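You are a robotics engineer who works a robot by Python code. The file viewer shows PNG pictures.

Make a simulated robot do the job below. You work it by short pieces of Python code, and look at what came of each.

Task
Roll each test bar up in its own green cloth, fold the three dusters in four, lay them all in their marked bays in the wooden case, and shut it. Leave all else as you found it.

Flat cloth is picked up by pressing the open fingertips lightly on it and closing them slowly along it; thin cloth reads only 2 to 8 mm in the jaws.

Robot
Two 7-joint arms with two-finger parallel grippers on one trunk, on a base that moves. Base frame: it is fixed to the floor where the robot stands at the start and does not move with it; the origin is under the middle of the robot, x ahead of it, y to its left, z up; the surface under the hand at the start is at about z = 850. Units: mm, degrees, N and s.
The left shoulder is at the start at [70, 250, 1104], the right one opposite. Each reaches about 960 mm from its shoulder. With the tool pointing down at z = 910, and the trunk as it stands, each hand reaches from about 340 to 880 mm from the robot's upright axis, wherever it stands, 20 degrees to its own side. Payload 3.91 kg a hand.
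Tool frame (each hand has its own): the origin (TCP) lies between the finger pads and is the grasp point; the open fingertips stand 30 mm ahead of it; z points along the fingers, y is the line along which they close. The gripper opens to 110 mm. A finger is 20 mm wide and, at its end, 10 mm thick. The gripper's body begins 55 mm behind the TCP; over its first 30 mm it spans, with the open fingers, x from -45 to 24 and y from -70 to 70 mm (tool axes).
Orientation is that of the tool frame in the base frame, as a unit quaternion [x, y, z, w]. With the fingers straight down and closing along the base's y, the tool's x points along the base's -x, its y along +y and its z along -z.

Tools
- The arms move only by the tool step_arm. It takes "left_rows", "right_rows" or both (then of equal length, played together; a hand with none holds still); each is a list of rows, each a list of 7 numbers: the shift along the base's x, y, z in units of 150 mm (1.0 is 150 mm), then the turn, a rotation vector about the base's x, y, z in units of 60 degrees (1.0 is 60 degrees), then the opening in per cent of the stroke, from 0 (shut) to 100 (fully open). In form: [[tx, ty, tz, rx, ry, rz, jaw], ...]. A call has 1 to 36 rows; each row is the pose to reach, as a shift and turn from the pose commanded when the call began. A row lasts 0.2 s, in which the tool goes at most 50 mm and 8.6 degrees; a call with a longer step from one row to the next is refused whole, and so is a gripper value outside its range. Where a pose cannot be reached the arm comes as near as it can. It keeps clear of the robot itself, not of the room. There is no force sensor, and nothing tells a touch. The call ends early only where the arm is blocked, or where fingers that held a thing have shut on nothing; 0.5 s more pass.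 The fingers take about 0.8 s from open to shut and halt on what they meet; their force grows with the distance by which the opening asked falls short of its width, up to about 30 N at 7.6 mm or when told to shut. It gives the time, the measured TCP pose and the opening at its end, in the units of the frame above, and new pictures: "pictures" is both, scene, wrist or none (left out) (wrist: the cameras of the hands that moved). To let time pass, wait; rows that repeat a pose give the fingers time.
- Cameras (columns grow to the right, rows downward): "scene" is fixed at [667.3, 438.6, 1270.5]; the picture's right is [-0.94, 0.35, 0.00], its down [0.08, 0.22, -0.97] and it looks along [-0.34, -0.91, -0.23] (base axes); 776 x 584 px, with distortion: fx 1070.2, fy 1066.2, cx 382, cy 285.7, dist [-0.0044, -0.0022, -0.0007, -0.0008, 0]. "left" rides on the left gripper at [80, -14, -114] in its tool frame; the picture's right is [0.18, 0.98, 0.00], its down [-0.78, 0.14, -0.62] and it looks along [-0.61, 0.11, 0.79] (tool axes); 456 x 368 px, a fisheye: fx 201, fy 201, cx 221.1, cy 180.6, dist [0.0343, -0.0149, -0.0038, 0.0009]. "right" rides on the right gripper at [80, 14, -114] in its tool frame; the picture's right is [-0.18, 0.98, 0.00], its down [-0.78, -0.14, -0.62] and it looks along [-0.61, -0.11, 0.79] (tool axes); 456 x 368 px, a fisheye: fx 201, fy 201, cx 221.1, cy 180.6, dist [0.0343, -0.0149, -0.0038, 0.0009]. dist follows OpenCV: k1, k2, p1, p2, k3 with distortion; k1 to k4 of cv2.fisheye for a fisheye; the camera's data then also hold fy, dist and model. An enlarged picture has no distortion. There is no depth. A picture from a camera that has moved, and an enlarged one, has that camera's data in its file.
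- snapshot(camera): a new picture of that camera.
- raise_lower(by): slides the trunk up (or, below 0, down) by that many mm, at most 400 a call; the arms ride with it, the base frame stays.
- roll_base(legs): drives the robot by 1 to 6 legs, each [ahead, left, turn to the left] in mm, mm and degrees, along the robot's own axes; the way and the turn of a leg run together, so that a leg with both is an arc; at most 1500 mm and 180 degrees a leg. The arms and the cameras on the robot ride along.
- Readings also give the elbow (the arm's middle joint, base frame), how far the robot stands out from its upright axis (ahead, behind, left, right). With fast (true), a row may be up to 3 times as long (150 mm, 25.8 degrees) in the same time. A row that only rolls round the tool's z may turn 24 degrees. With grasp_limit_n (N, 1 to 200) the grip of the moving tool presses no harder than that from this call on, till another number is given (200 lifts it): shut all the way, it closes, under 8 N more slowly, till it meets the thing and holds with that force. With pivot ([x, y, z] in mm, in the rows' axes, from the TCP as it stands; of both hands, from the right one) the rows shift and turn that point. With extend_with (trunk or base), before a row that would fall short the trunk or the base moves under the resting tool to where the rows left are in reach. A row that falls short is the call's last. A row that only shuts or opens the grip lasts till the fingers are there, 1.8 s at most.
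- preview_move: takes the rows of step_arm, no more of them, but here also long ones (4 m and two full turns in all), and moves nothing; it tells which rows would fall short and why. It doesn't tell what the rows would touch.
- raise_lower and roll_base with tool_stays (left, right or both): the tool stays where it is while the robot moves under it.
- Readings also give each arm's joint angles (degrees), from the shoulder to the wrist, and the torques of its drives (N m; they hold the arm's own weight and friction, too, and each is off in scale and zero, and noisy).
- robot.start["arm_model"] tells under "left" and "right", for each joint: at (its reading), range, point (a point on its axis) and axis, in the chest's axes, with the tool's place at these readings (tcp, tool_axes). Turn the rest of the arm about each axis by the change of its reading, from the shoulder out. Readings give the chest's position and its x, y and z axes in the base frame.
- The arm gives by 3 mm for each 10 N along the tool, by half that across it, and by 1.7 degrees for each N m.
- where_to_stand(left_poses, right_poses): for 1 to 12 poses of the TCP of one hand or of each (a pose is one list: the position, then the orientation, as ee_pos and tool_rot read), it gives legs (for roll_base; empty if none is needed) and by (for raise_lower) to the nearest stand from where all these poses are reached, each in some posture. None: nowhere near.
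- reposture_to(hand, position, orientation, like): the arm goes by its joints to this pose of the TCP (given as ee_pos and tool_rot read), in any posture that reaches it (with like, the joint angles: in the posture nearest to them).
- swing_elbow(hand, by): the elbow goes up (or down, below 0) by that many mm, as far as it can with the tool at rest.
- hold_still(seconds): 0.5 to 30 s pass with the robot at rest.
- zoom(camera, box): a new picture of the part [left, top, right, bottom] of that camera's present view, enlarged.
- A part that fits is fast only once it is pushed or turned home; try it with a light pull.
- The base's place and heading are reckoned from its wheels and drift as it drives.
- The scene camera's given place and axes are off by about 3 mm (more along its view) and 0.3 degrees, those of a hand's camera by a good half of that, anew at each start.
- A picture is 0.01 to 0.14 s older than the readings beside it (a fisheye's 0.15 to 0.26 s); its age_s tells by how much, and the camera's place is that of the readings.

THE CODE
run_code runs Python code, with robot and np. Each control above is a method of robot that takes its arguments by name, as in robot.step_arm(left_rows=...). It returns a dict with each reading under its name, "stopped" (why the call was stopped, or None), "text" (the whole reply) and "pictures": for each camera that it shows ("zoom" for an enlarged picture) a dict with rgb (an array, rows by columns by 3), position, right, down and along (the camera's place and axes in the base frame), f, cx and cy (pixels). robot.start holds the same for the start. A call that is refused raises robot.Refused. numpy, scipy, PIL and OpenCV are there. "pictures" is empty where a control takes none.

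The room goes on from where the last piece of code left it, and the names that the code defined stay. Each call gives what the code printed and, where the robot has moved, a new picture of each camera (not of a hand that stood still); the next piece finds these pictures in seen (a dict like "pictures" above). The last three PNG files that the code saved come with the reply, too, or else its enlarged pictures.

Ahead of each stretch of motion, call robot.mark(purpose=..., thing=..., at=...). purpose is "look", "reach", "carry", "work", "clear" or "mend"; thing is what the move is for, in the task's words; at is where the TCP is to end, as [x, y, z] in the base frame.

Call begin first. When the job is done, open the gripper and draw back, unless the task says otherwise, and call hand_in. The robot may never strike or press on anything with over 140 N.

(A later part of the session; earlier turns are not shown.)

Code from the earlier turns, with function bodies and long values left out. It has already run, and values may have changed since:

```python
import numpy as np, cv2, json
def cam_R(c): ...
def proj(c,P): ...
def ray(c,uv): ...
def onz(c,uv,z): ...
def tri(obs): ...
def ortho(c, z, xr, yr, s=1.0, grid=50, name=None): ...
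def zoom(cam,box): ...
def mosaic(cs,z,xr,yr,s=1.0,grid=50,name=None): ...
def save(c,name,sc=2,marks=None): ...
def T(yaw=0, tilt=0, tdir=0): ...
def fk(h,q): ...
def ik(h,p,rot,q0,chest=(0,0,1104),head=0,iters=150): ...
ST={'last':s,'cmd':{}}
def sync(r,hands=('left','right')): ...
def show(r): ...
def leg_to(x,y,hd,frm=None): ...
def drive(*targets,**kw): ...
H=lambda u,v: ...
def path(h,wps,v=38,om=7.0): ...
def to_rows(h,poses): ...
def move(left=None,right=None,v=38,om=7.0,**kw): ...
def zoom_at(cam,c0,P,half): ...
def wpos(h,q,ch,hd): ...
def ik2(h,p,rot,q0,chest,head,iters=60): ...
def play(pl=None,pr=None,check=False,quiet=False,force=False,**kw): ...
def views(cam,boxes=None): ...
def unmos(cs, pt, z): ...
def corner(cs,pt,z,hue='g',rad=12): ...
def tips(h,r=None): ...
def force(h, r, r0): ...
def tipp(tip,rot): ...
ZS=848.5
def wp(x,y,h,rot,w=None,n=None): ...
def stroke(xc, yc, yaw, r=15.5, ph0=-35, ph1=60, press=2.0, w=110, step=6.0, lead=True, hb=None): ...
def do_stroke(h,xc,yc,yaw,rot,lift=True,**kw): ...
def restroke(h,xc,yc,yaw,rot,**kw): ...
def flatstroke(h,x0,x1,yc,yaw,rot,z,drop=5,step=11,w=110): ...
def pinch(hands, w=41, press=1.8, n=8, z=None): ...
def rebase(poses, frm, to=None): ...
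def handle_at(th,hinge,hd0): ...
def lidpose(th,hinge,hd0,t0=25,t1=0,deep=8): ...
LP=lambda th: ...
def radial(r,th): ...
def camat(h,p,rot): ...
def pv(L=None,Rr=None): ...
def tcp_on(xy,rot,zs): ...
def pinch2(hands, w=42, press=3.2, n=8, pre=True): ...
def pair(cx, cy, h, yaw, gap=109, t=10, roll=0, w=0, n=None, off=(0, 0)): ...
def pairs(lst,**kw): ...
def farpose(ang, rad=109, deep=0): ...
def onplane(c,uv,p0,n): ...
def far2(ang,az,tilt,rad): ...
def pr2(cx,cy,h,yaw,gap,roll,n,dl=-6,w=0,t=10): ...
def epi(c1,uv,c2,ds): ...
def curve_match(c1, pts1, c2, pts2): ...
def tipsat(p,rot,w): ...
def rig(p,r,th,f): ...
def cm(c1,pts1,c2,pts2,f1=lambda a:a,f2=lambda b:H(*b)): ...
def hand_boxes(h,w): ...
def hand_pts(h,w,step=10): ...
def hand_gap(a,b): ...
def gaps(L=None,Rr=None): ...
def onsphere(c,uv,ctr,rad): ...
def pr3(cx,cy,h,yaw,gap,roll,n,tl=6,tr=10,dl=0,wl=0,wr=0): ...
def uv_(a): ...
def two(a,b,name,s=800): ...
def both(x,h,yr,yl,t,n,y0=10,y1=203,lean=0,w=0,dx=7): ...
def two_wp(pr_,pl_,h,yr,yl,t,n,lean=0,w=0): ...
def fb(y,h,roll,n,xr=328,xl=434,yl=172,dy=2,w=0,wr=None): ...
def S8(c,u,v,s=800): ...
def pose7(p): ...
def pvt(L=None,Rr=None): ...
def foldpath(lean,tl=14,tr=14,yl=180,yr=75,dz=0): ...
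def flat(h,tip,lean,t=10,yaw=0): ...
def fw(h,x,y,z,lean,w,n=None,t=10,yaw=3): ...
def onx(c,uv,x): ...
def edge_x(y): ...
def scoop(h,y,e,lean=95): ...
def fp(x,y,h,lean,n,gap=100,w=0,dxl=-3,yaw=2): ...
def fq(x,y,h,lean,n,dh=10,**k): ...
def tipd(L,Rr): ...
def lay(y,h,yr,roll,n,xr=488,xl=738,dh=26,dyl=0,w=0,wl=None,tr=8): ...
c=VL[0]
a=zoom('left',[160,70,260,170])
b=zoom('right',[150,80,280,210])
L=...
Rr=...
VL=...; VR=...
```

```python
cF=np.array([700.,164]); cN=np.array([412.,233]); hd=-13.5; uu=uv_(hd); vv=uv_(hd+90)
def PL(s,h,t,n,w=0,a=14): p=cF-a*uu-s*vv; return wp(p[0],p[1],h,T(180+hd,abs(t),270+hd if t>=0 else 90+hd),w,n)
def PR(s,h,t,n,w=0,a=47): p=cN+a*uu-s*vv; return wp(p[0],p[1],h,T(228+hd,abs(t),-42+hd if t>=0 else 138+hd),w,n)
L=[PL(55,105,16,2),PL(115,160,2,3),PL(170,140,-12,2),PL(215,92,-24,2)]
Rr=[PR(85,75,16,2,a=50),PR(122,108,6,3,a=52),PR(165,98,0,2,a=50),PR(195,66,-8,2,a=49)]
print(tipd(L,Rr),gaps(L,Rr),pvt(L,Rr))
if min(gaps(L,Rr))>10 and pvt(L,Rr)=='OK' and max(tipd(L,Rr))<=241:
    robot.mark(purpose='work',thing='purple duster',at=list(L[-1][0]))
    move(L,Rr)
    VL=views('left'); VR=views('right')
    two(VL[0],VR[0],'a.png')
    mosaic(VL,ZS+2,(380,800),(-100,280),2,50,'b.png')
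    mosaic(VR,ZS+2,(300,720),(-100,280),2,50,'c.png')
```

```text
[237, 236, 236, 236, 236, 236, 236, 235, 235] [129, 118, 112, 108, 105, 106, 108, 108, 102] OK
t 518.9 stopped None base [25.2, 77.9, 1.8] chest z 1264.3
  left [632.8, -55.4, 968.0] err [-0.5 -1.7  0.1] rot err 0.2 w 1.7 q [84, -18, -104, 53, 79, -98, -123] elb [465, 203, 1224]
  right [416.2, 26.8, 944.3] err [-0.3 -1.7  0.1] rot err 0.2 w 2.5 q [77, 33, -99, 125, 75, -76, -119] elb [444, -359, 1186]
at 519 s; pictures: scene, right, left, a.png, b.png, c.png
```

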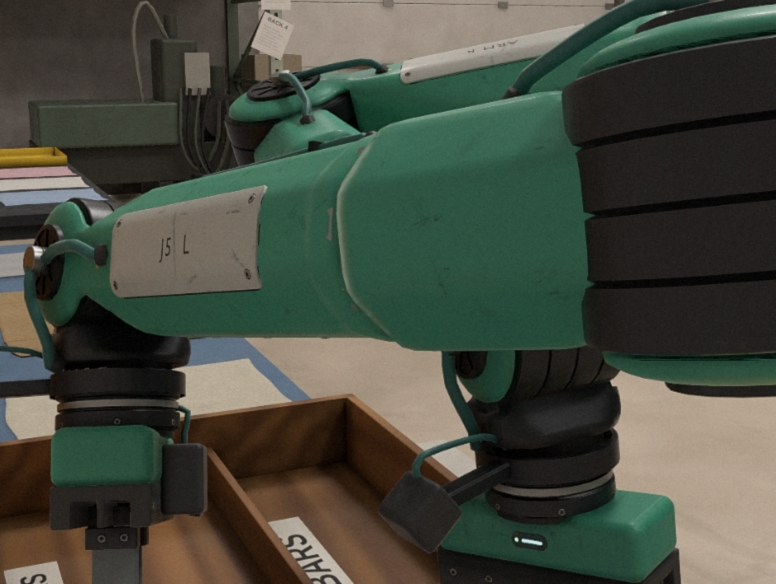

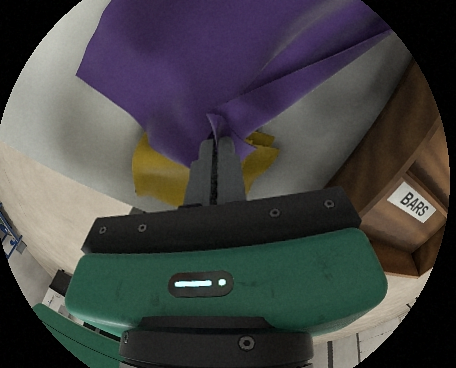

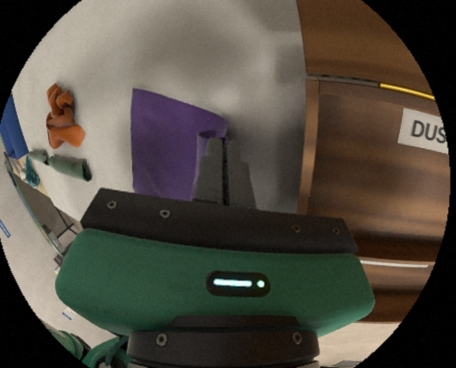

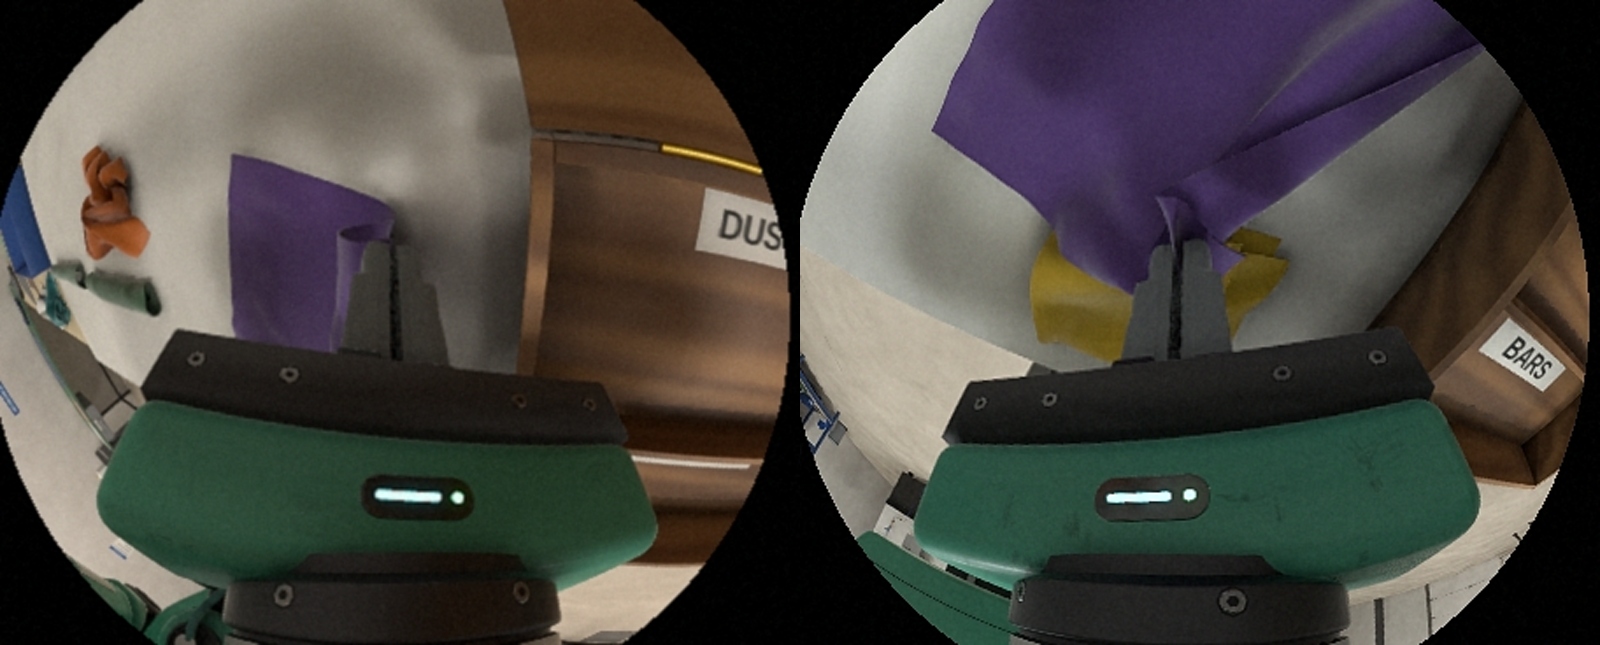

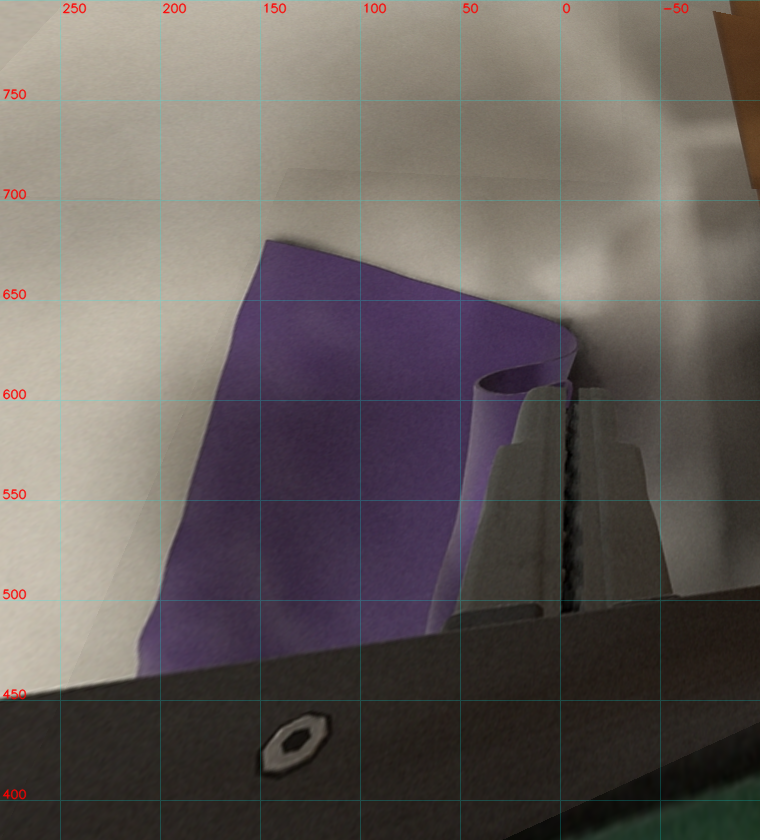

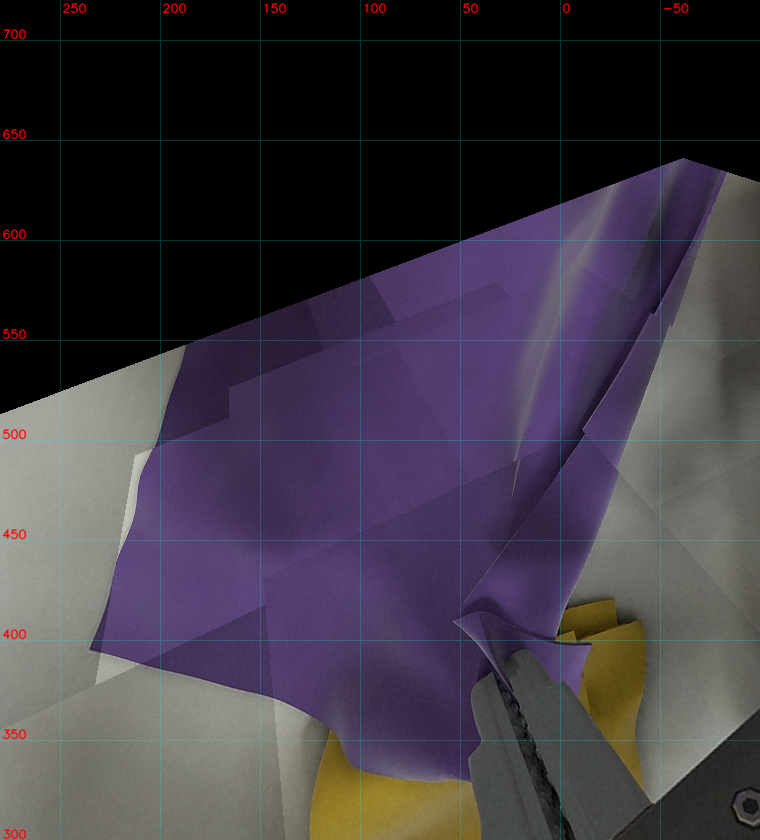

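```python
cF=np.array([680.,147]); cN=np.array([396.,234]); hd=-17; uu=uv_(hd); vv=uv_(hd+90)
L=[PL(160,90,-8,2,a=-2),PL(118,78,8,2,a=8),PL(78,56,20,2,a=11),PL(42,34,28,2,a=12)]
Rr=[PR(160,70,0,2,a=64),PR(128,64,10,2,a=54),PR(94,46,18,2,a=50),PR(66,30,24,2,a=48)]
print(tipd(L,Rr),gaps(L,Rr),pvt(L,Rr))
if min(gaps(L,Rr))>10 and pvt(L,Rr)=='OK' and max(tipd(L,Rr))<=241:
    robot.mark(purpose='work',thing='purple duster',at=list(L[-1][0]))
    move(L,Rr)
    VL=views('left'); VR=views('right')
    two(VL[0],VR[0],'a.png')
    mosaic(VL,ZS+2,(380,800),(-100,280),2,50,'b.png')
    mosaic(VR,ZS+2,(300,720),(-100,280),2,50,'c.png')
```

```text
[238, 241, 242, 241, 239, 238, 238, 238, 238] [111, 123, 130, 131, 130, 131, 135, 137, 137] OK
at 519 s; pictures: scene
```

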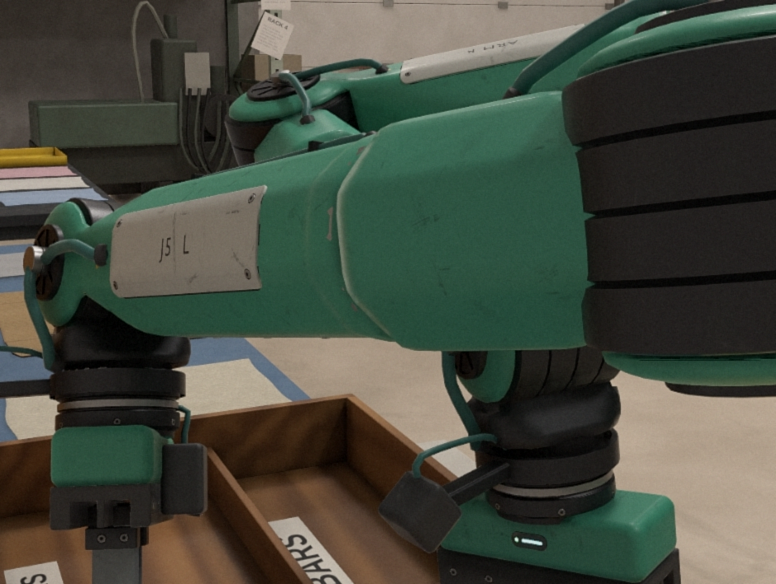

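```python
L=[PL(160,90,-8,2,a=1),PL(118,78,8,2,a=10),PL(78,56,20,2,a=12),PL(42,34,28,2,a=12)]
Rr=[PR(160,70,0,2,a=66),PR(128,64,10,2,a=55),PR(94,46,18,2,a=50),PR(66,30,24,2,a=48)]
print(tipd(L,Rr),gaps(L,Rr),pvt(L,Rr))
if min(gaps(L,Rr))>10 and pvt(L,Rr)=='OK' and max(tipd(L,Rr))<=241:
    robot.mark(purpose='work',thing='purple duster',at=list(L[-1][0]))
    move(L,Rr)
    VL=views('left'); VR=views('right')
    two(VL[0],VR[0],'a.png')
    mosaic(VL,ZS+2,(380,800),(-100,280),2,50,'b.png')
    mosaic(VR,ZS+2,(300,720),(-100,280),2,50,'c.png')
```

```text
[236, 237, 237, 237, 236, 236, 237, 237, 238] [109, 120, 126, 128, 127, 130, 134, 137, 137] OK
t 521.5 stopped None base [25.2, 77.9, 1.8] chest z 1263.7
  left [659.0, 124.0, 908.6] err [-1.4  0.2 -0.4] rot err 0.4 w 1.7 q [69, 23, -84, 76, 96, -68, -152] elb [436, 481, 1131]
  right [416.0, 166.3, 905.7] err [-0.3 -1.  -0.2] rot err 0.2 w 2.5 q [79, -5, -109, 102, 71, -99, -98] elb [490, -105, 1183]
at 521 s; pictures: scene, right, left, a.png, b.png, c.png
```

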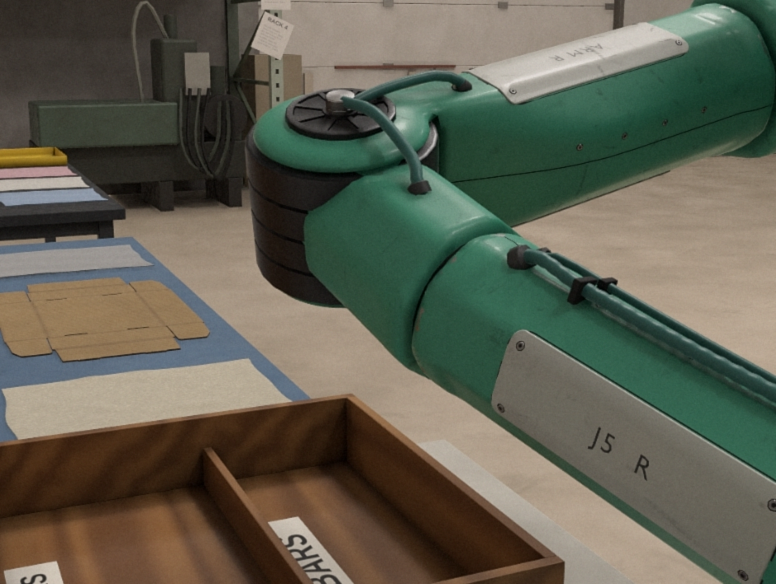

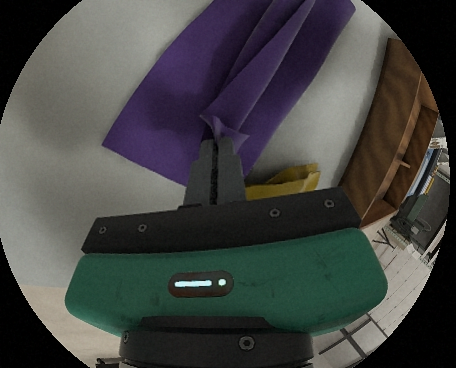

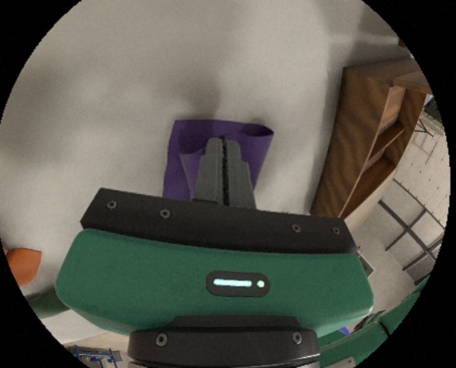

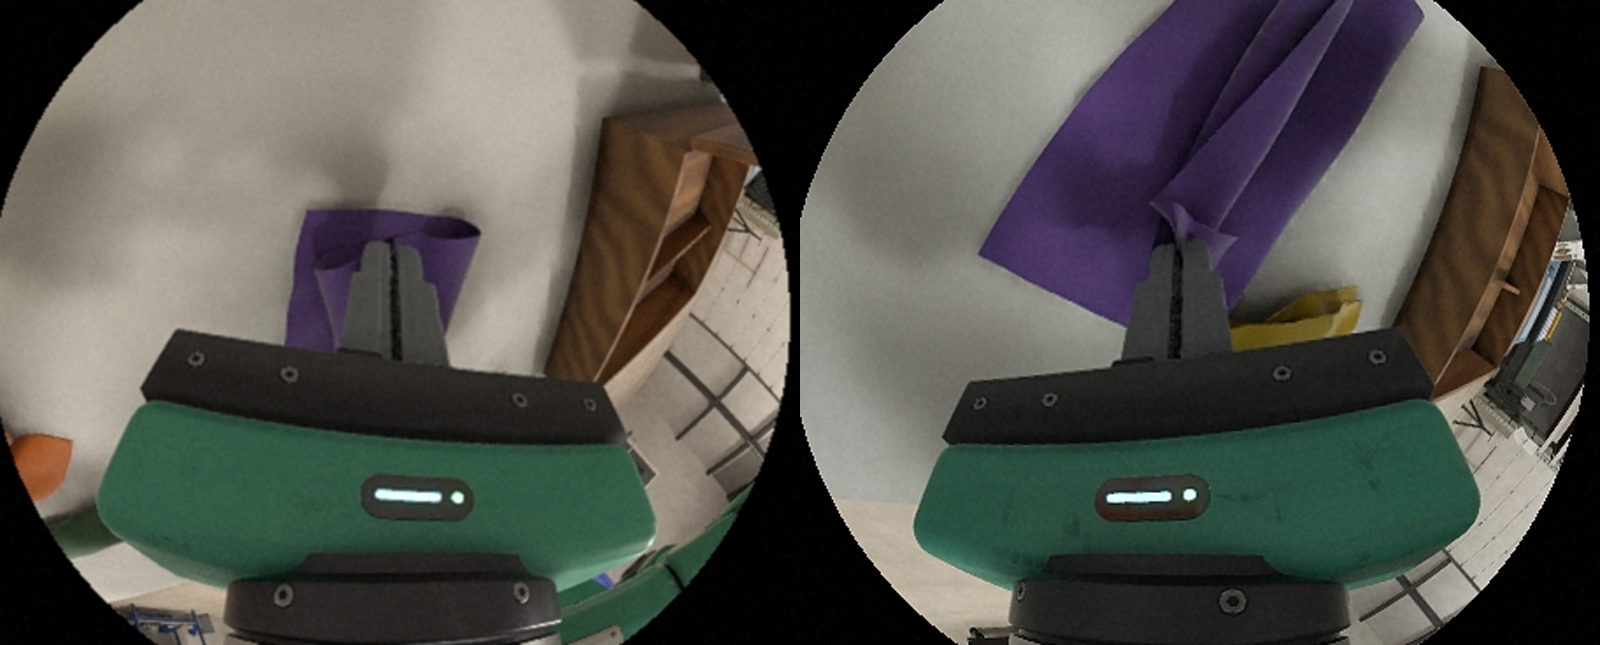

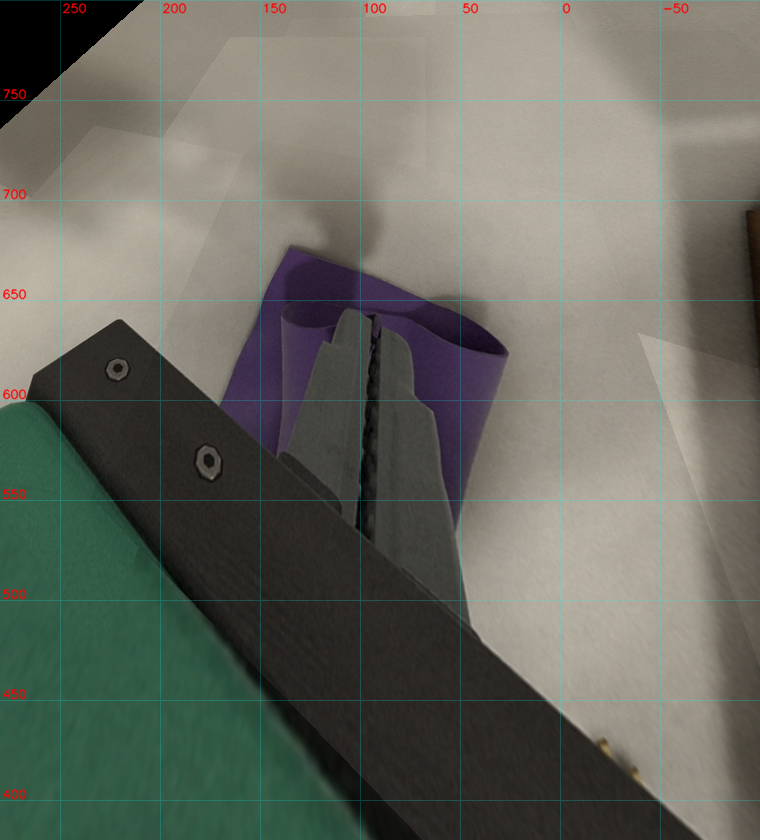

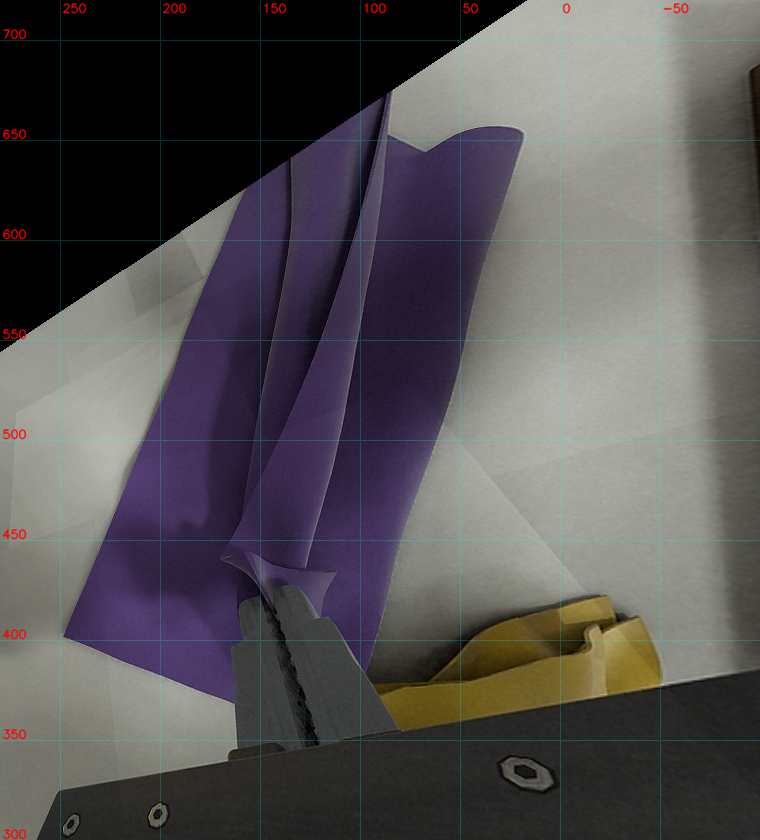

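```python
cF=np.array([677.,135]); cN=np.array([402.,248]); hd=-22.3; uu=uv_(hd); vv=uv_(hd+90)
def PL(s,h,t,n,w=0,a=14): p=cF-a*uu-s*vv; return wp(p[0],p[1],h,T(186+hd,abs(t),270+hd if t>=0 else 90+hd),w,n)
L=[PL(90,98,18,2,a=14),PL(160,136,4,2,a=18),PL(203,98,-6,2,a=16),PL(172,84,10,2,a=14),PL(136,65,20,2,a=14),PL(106,50,28,2,a=14),PL(80,38,28,2,a=13)]
Rr=[PR(96,58,18,2,a=55),PR(132,86,8,2,a=57),PR(160,74,2,2,a=55),PR(146,70,6,2,a=53),PR(120,60,12,2,a=51),PR(96,46,18,2,a=50),PR(76,34,24,2,a=48)]
print(tipd(L,Rr),gaps(L,Rr),pvt(L,Rr))
if min(gaps(L,Rr))>10 and pvt(L,Rr)=='OK' and max(tipd(L,Rr))<=241:
    robot.mark(purpose='mend',thing='purple duster',at=list(L[-1][0]))
    move(L,Rr)
    VL=views('left'); VR=views('right')
    two(VL[0],VR[0],'a.png')
    mosaic(VL,ZS+2,(380,800),(-100,280),2,50,'b.png')
    mosaic(VR,ZS+2,(300,720),(-100,280),2,50,'c.png')
```

```text
[236, 233, 229, 227, 230, 232, 233, 235, 235, 235, 235, 235, 236, 236, 236] [128, 116, 106, 98, 101, 107, 115, 118, 119, 119, 120, 124, 131, 136, 136] OK
t 524.9 stopped None base [25.2, 77.9, 1.8] chest z 1263.0
  left [639.0, 78.4, 912.6] err [-1.  -0.5 -0.4] rot err 0.1 w 1.7 q [70, 19, -85, 76, 96, -69, -146] elb [447, 453, 1130]
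  right [412.4, 169.5, 910.0] err [ 0.1 -1.   0.1] rot err 0.4 w 2.5 q [78, -5, -107, 101, 73, -100, -94] elb [488, -103, 1176]
at 525 s; pictures: scene, right, left, a.png, b.png, c.png
```

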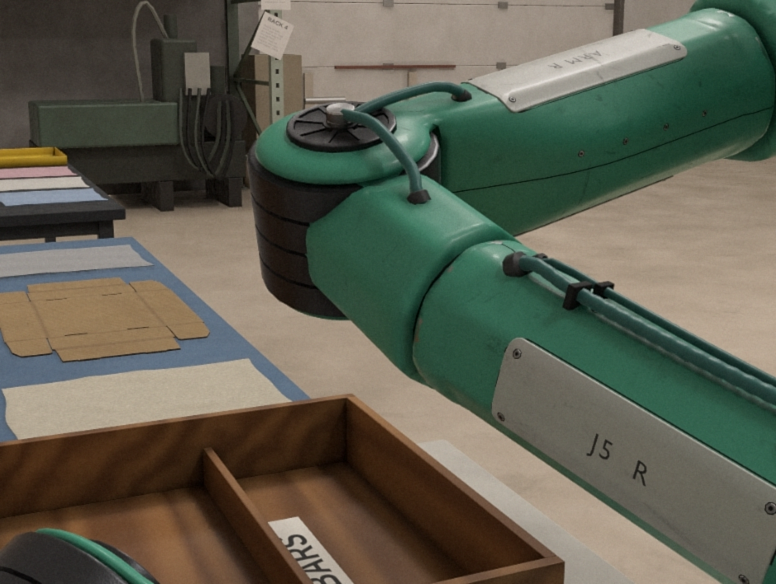

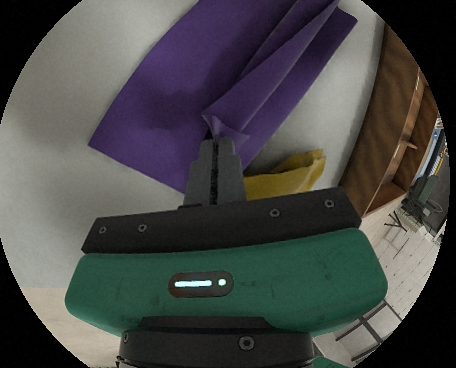

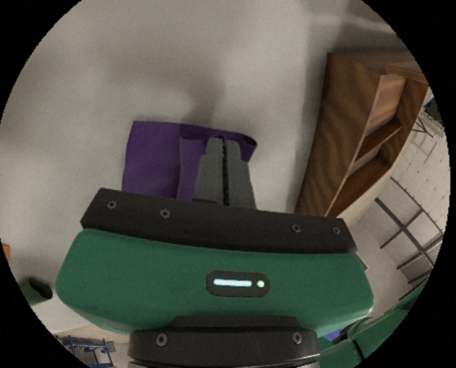

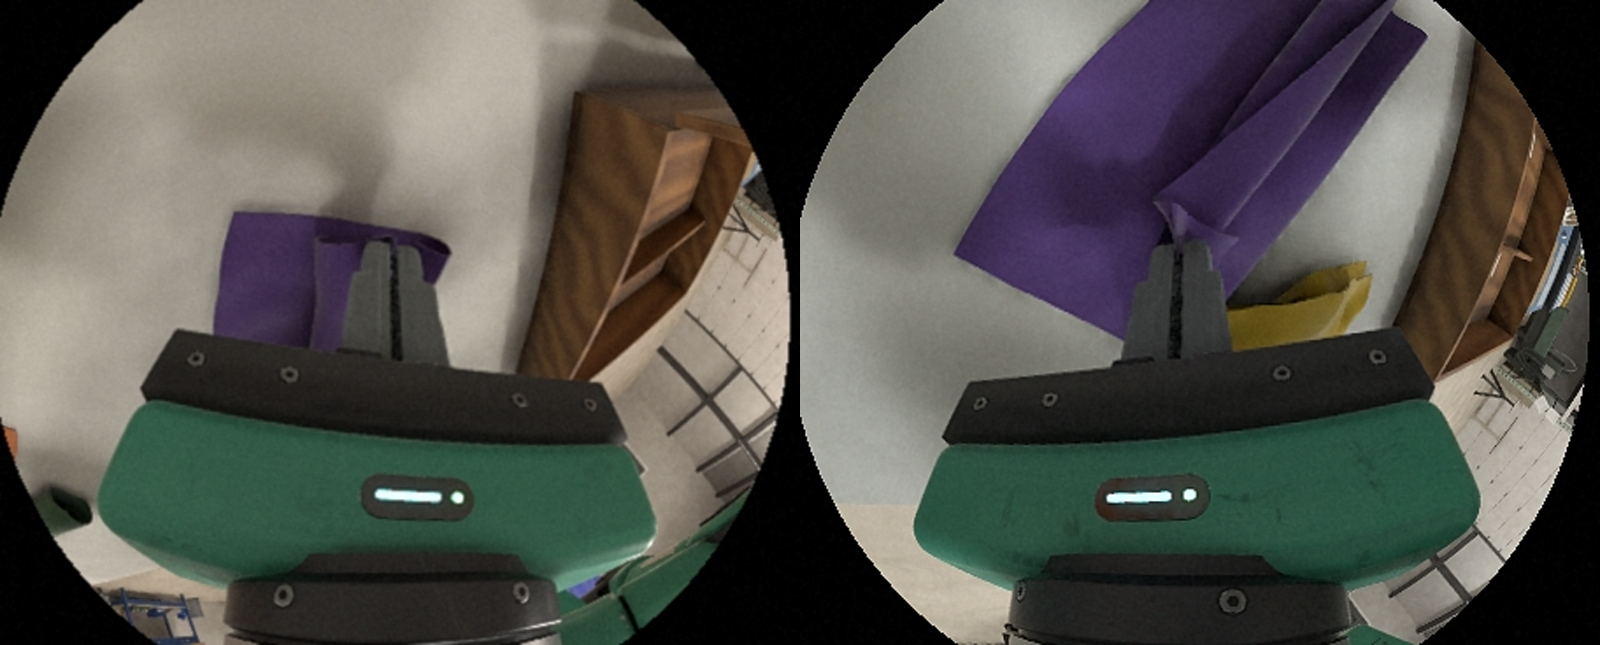

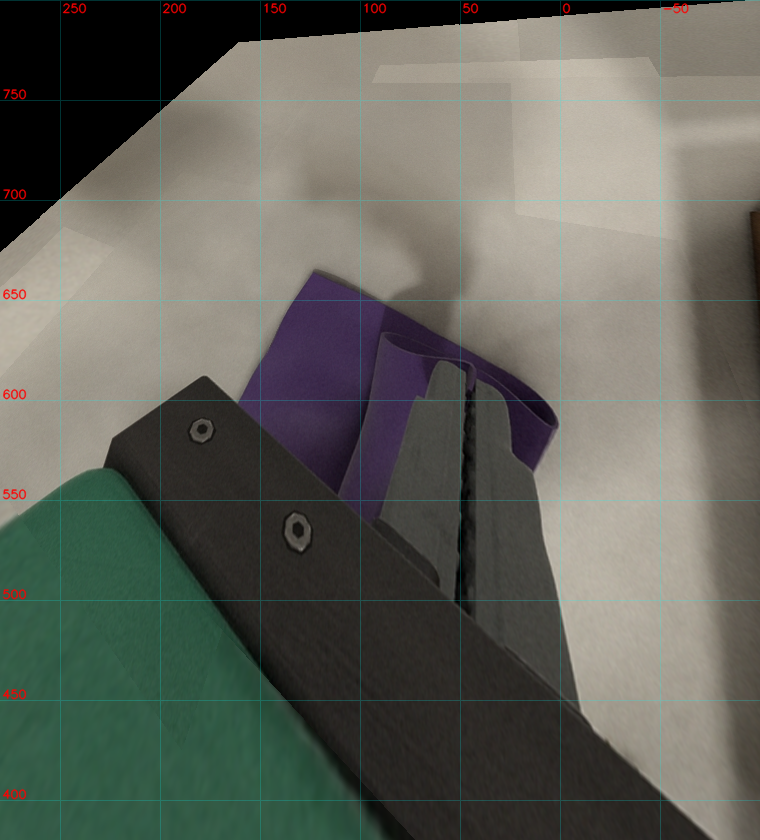

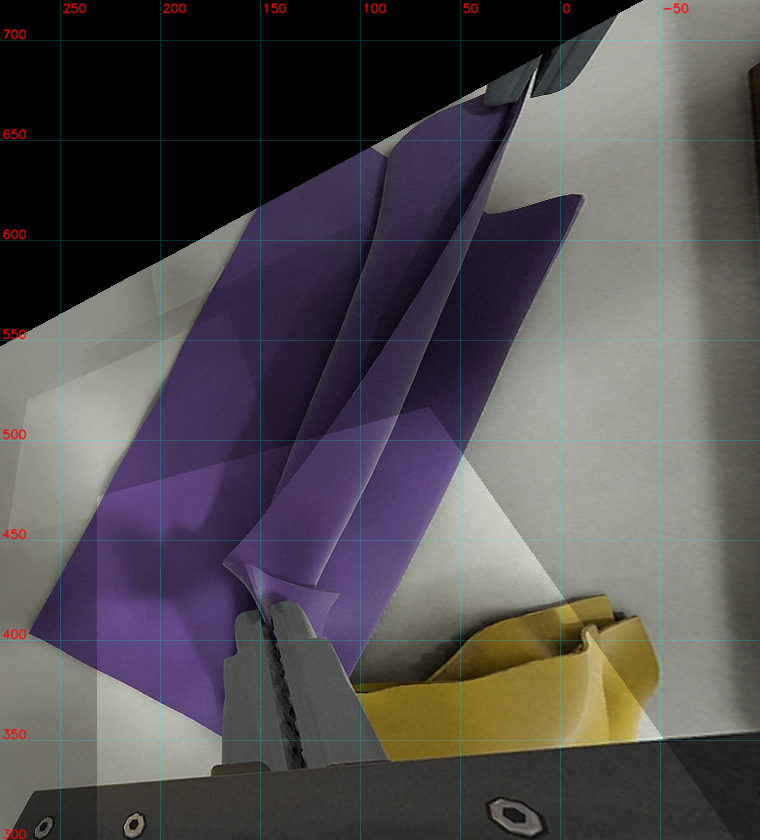

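```python
cF=np.array([665.,123]); cN=np.array([404.,265]); hd=-28.5; uu=uv_(hd); vv=uv_(hd+90)
def PL(s,h,t,n,w=0,a=14): p=cF-a*uu-s*vv; return wp(p[0],p[1],h,T(190+hd,abs(t),270+hd if t>=0 else 90+hd),w,n)
L=[PL(38,28,28,2,a=7),PL(12,17,28,2,a=11)]
Rr=[PR(64,24,24,2,a=53),PR(46,15,24,2,a=47)]
print(tipd(L,Rr),gaps(L,Rr),pvt(L,Rr))
if min(gaps(L,Rr))>10 and pvt(L,Rr)=='OK' and max(tipd(L,Rr))<=243:
    robot.mark(purpose='work',thing='purple duster',at=list(L[-1][0]))
    move(L,Rr)
    VL=views('left'); VR=views('right')
    two(VL[0],VR[0],'a.png')
    mosaic(VL,ZS+2,(380,800),(-100,280),2,50,'b.png')
    mosaic(VR,ZS+2,(300,720),(-70,310),2,50,'c.png')
```

```text
[237, 239, 240, 242] [135, 134, 136, 137] OK
t 526.1 stopped None base [25.2, 77.9, 1.7] chest z 1263.9
  left [655.6, 130.6, 892.4] err [-0.7  0.5  0.4] rot err 0.3 w 1.7 q [69, 21, -85, 71, 99, -73, -156] elb [440, 469, 1127]
  right [420.3, 213.4, 891.2] err [ 1.  -0.3  0.3] rot err 0.2 w 2.5 q [75, -11, -107, 91, 74, -100, -93] elb [475, -63, 1160]
at 526 s; pictures: scene, right, left, a.png, b.png, c.png
```

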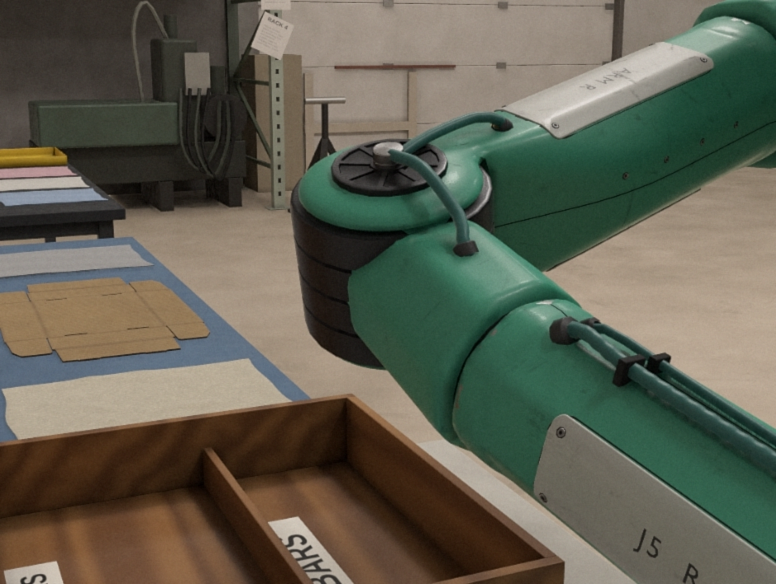

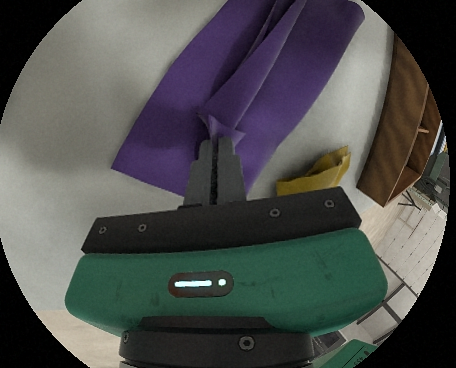

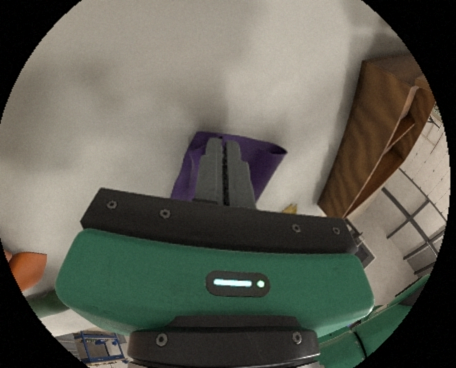

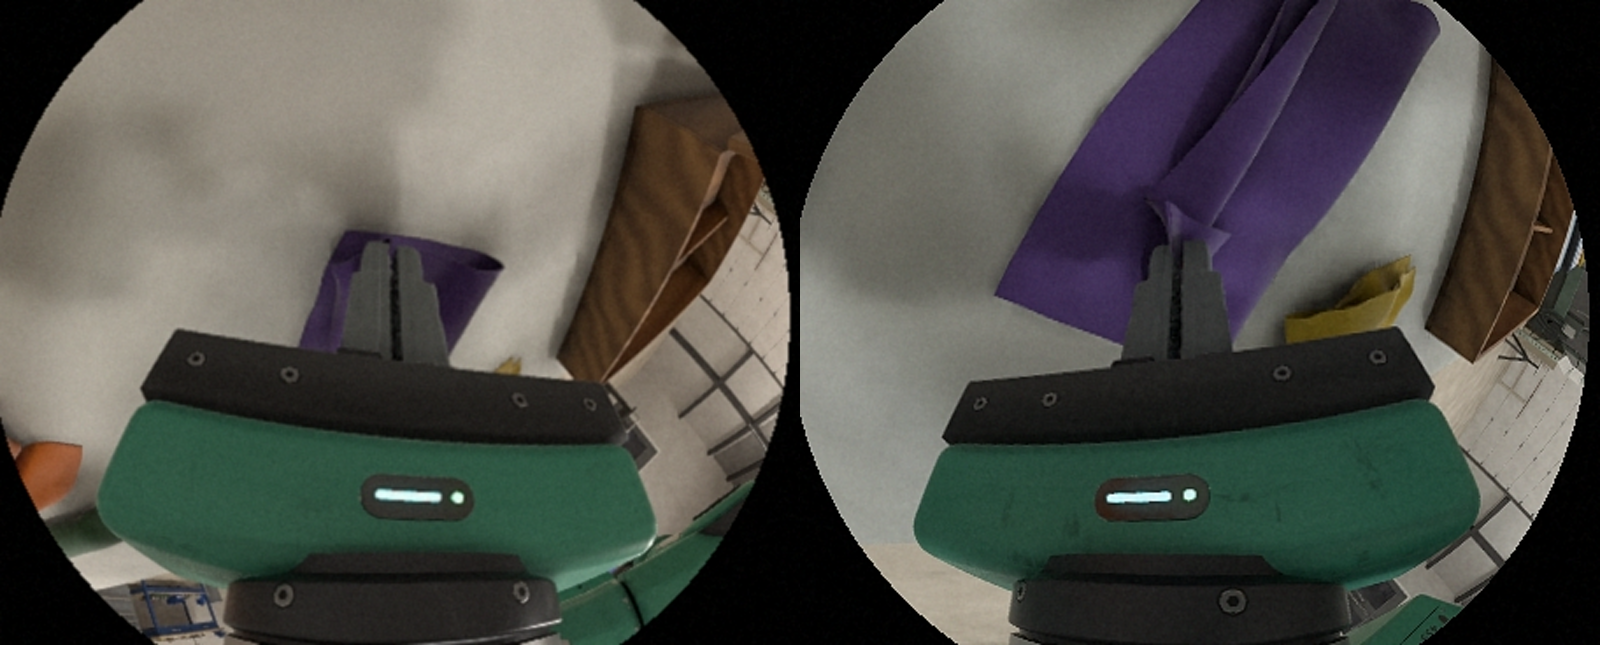

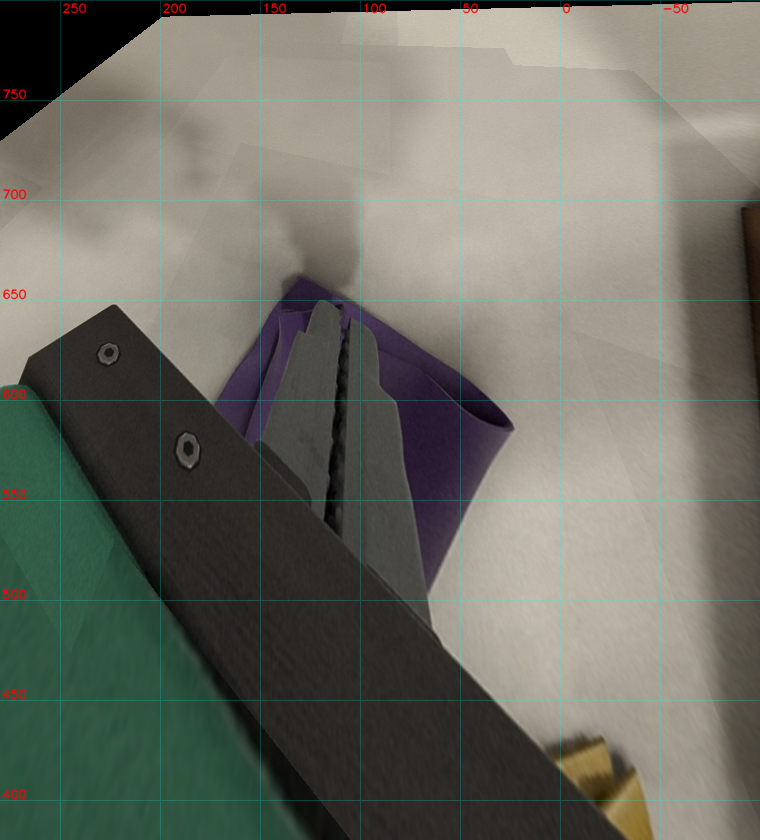

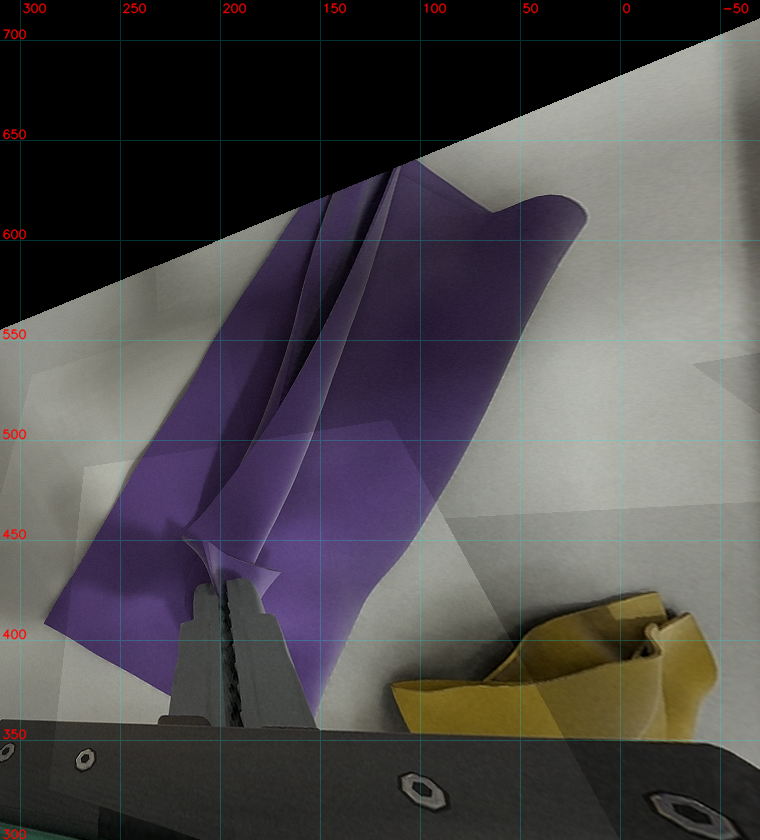

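```python
cF=np.array([662.,130]); cN=np.array([409.,287]); hd=-31.8; uu=uv_(hd); vv=uv_(hd+90)
Rr=[PR(60,13,12,2,w=16,a=55),PR(58,11,0,2,w=54,a=53)]
print(gaps(None,Rr),pvt(None,Rr))
robot.mark(purpose='work',thing='purple duster',at=list(Rr[-1][0]))
move(None,Rr)
VL=views('left'); VR=views('right')
two(VL[0],VR[0],'a.png')
save(zoom('right',[120,40,320,220]),'b.png',2)
mosaic(VR,ZS+2,(300,720),(-40,340),2,50,'c.png')
```

```text
[128, 118, 109, 103] OK
t 527.4 stopped None base [25.2, 77.9, 1.8] chest z 1263.6
  left [656.1, 129.5, 892.4] err [-0.2 -0.6  0.4] rot err 0.3 w 1.7 q [68, 21, -85, 71, 99, -72, -156] elb [439, 469, 1127]
  right [422.4, 209.7, 889.5] err [-1.1 -0.1  0. ] rot err 0.1 w 54.3 q [71, 2, -100, 101, 69, -83, -94] elb [480, -153, 1131]
at 527 s; pictures: scene, right, a.png, b.png, c.png
```

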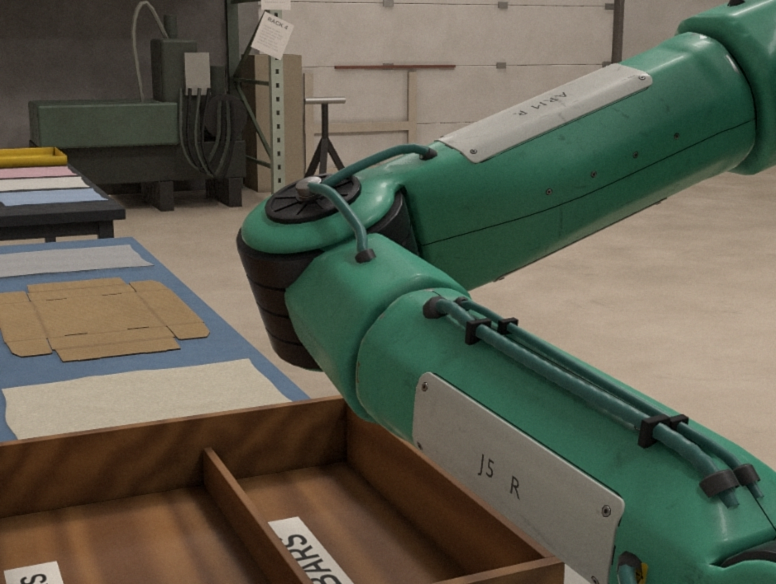

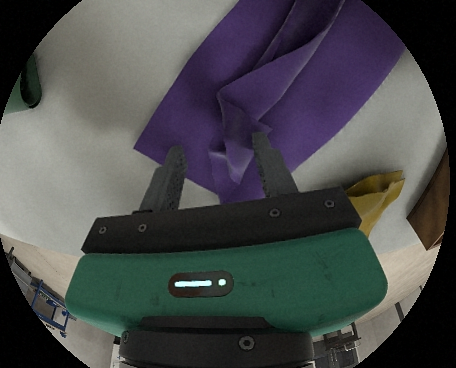

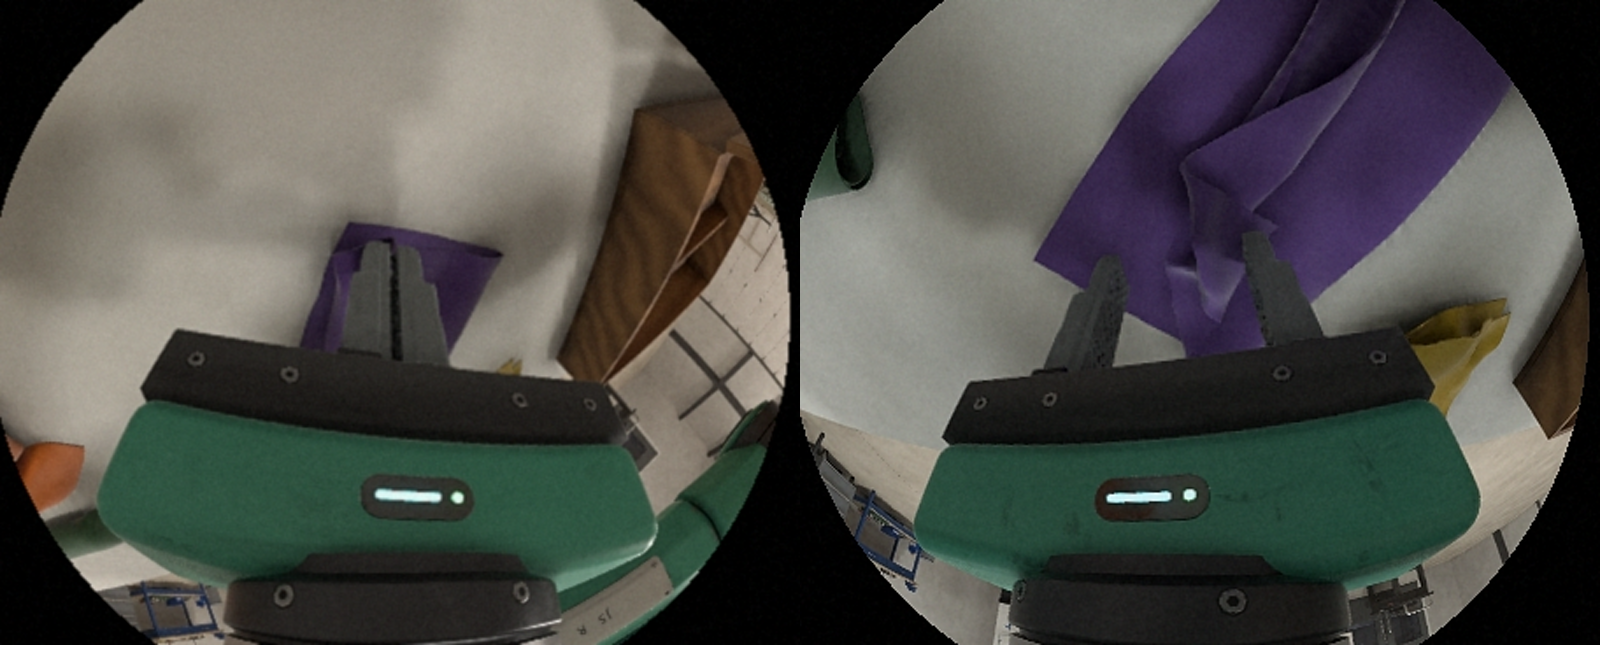

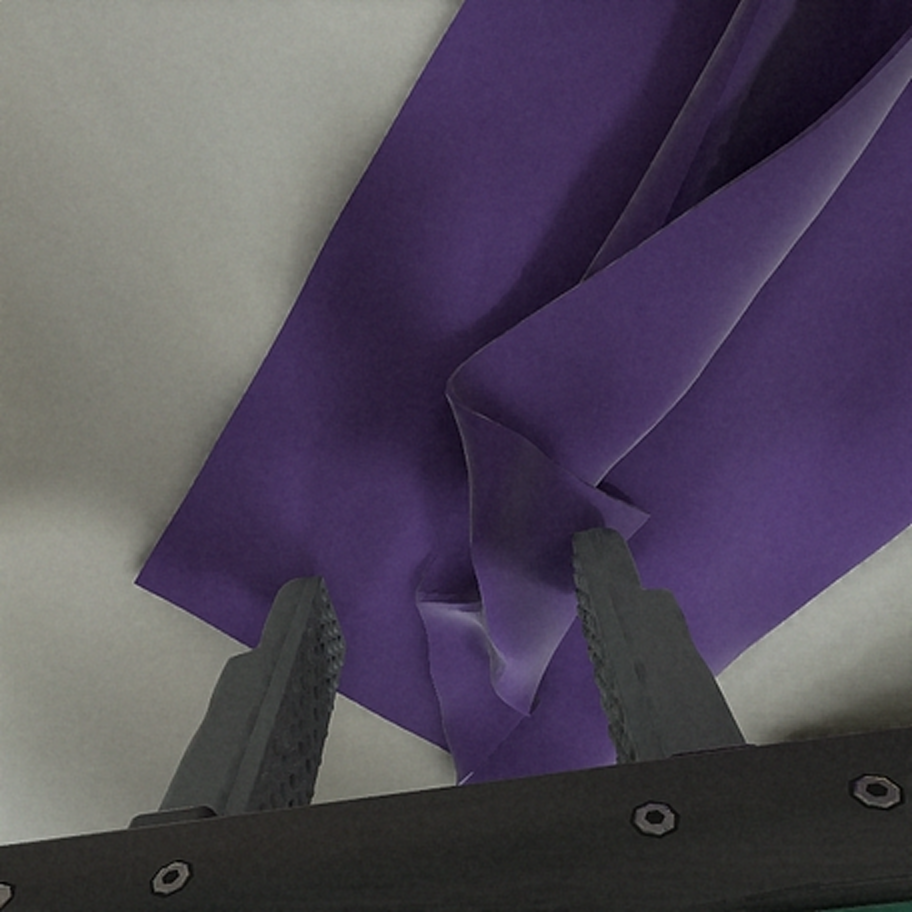

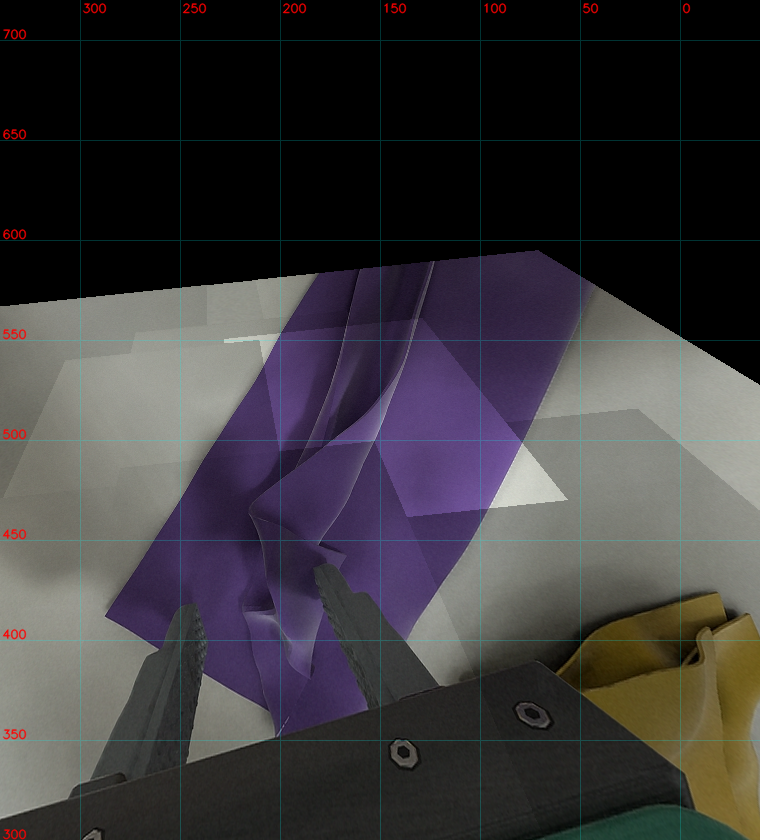

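```python
cA=VR[0]; zA=zoom('right',[120,40,320,220])
print(cA['position'], zA['rgb'].shape)
for hh in (3,10,20,30): print(hh,onz(zA,H(650,515),ZS+hh).round(0), onz(zA,H(450,385),ZS+hh).round(0), onz(zA,H(530,715),ZS+hh).round(0))
print(tips('right').round(0))
def fing(xy,h,rot,w,side=1,n=None):
    # pose such that the inner tip edge of the finger on tool side 'side' is at xy,h ; w in mm
    p=np.array([xy[0],xy[1],ZS+h])-rot.apply([0,side*w/2,30.])
    return (p,rot,w/1.1,n)
rot=T(198,25,108)
Rr=[(ST['cmd']['right'][0]+[2,-6,14],T(197,6,108),54,2),fing((447,152),22,rot,50,1,3)]
print(gaps(None,Rr),pvt(None,Rr))
```

```text
[ 502.3  216.3 1002.8] (456, 456, 3)
3 [[443. 167. 852.]] [[466. 215. 852.]] [[382. 185. 852.]]
10 [[446. 170. 858.]] [[467. 215. 858.]] [[388. 186. 858.]]
20 [[450. 173. 868.]] [[470. 215. 868.]] [[396. 188. 868.]]
30 [[453. 176. 878.]] [[472. 215. 878.]] [[404. 191. 878.]]
[[440. 186. 859.]
 [442. 177. 859.]
 [424. 239. 860.]
 [422. 248. 860.]
 [420. 181. 859.]
 [423. 171. 859.]
 [405. 233. 860.]
 [402. 243. 860.]]
[100, 95, 82, 68, 64] OK
at 527 s; pictures: scene, 1804_zoom.png
```

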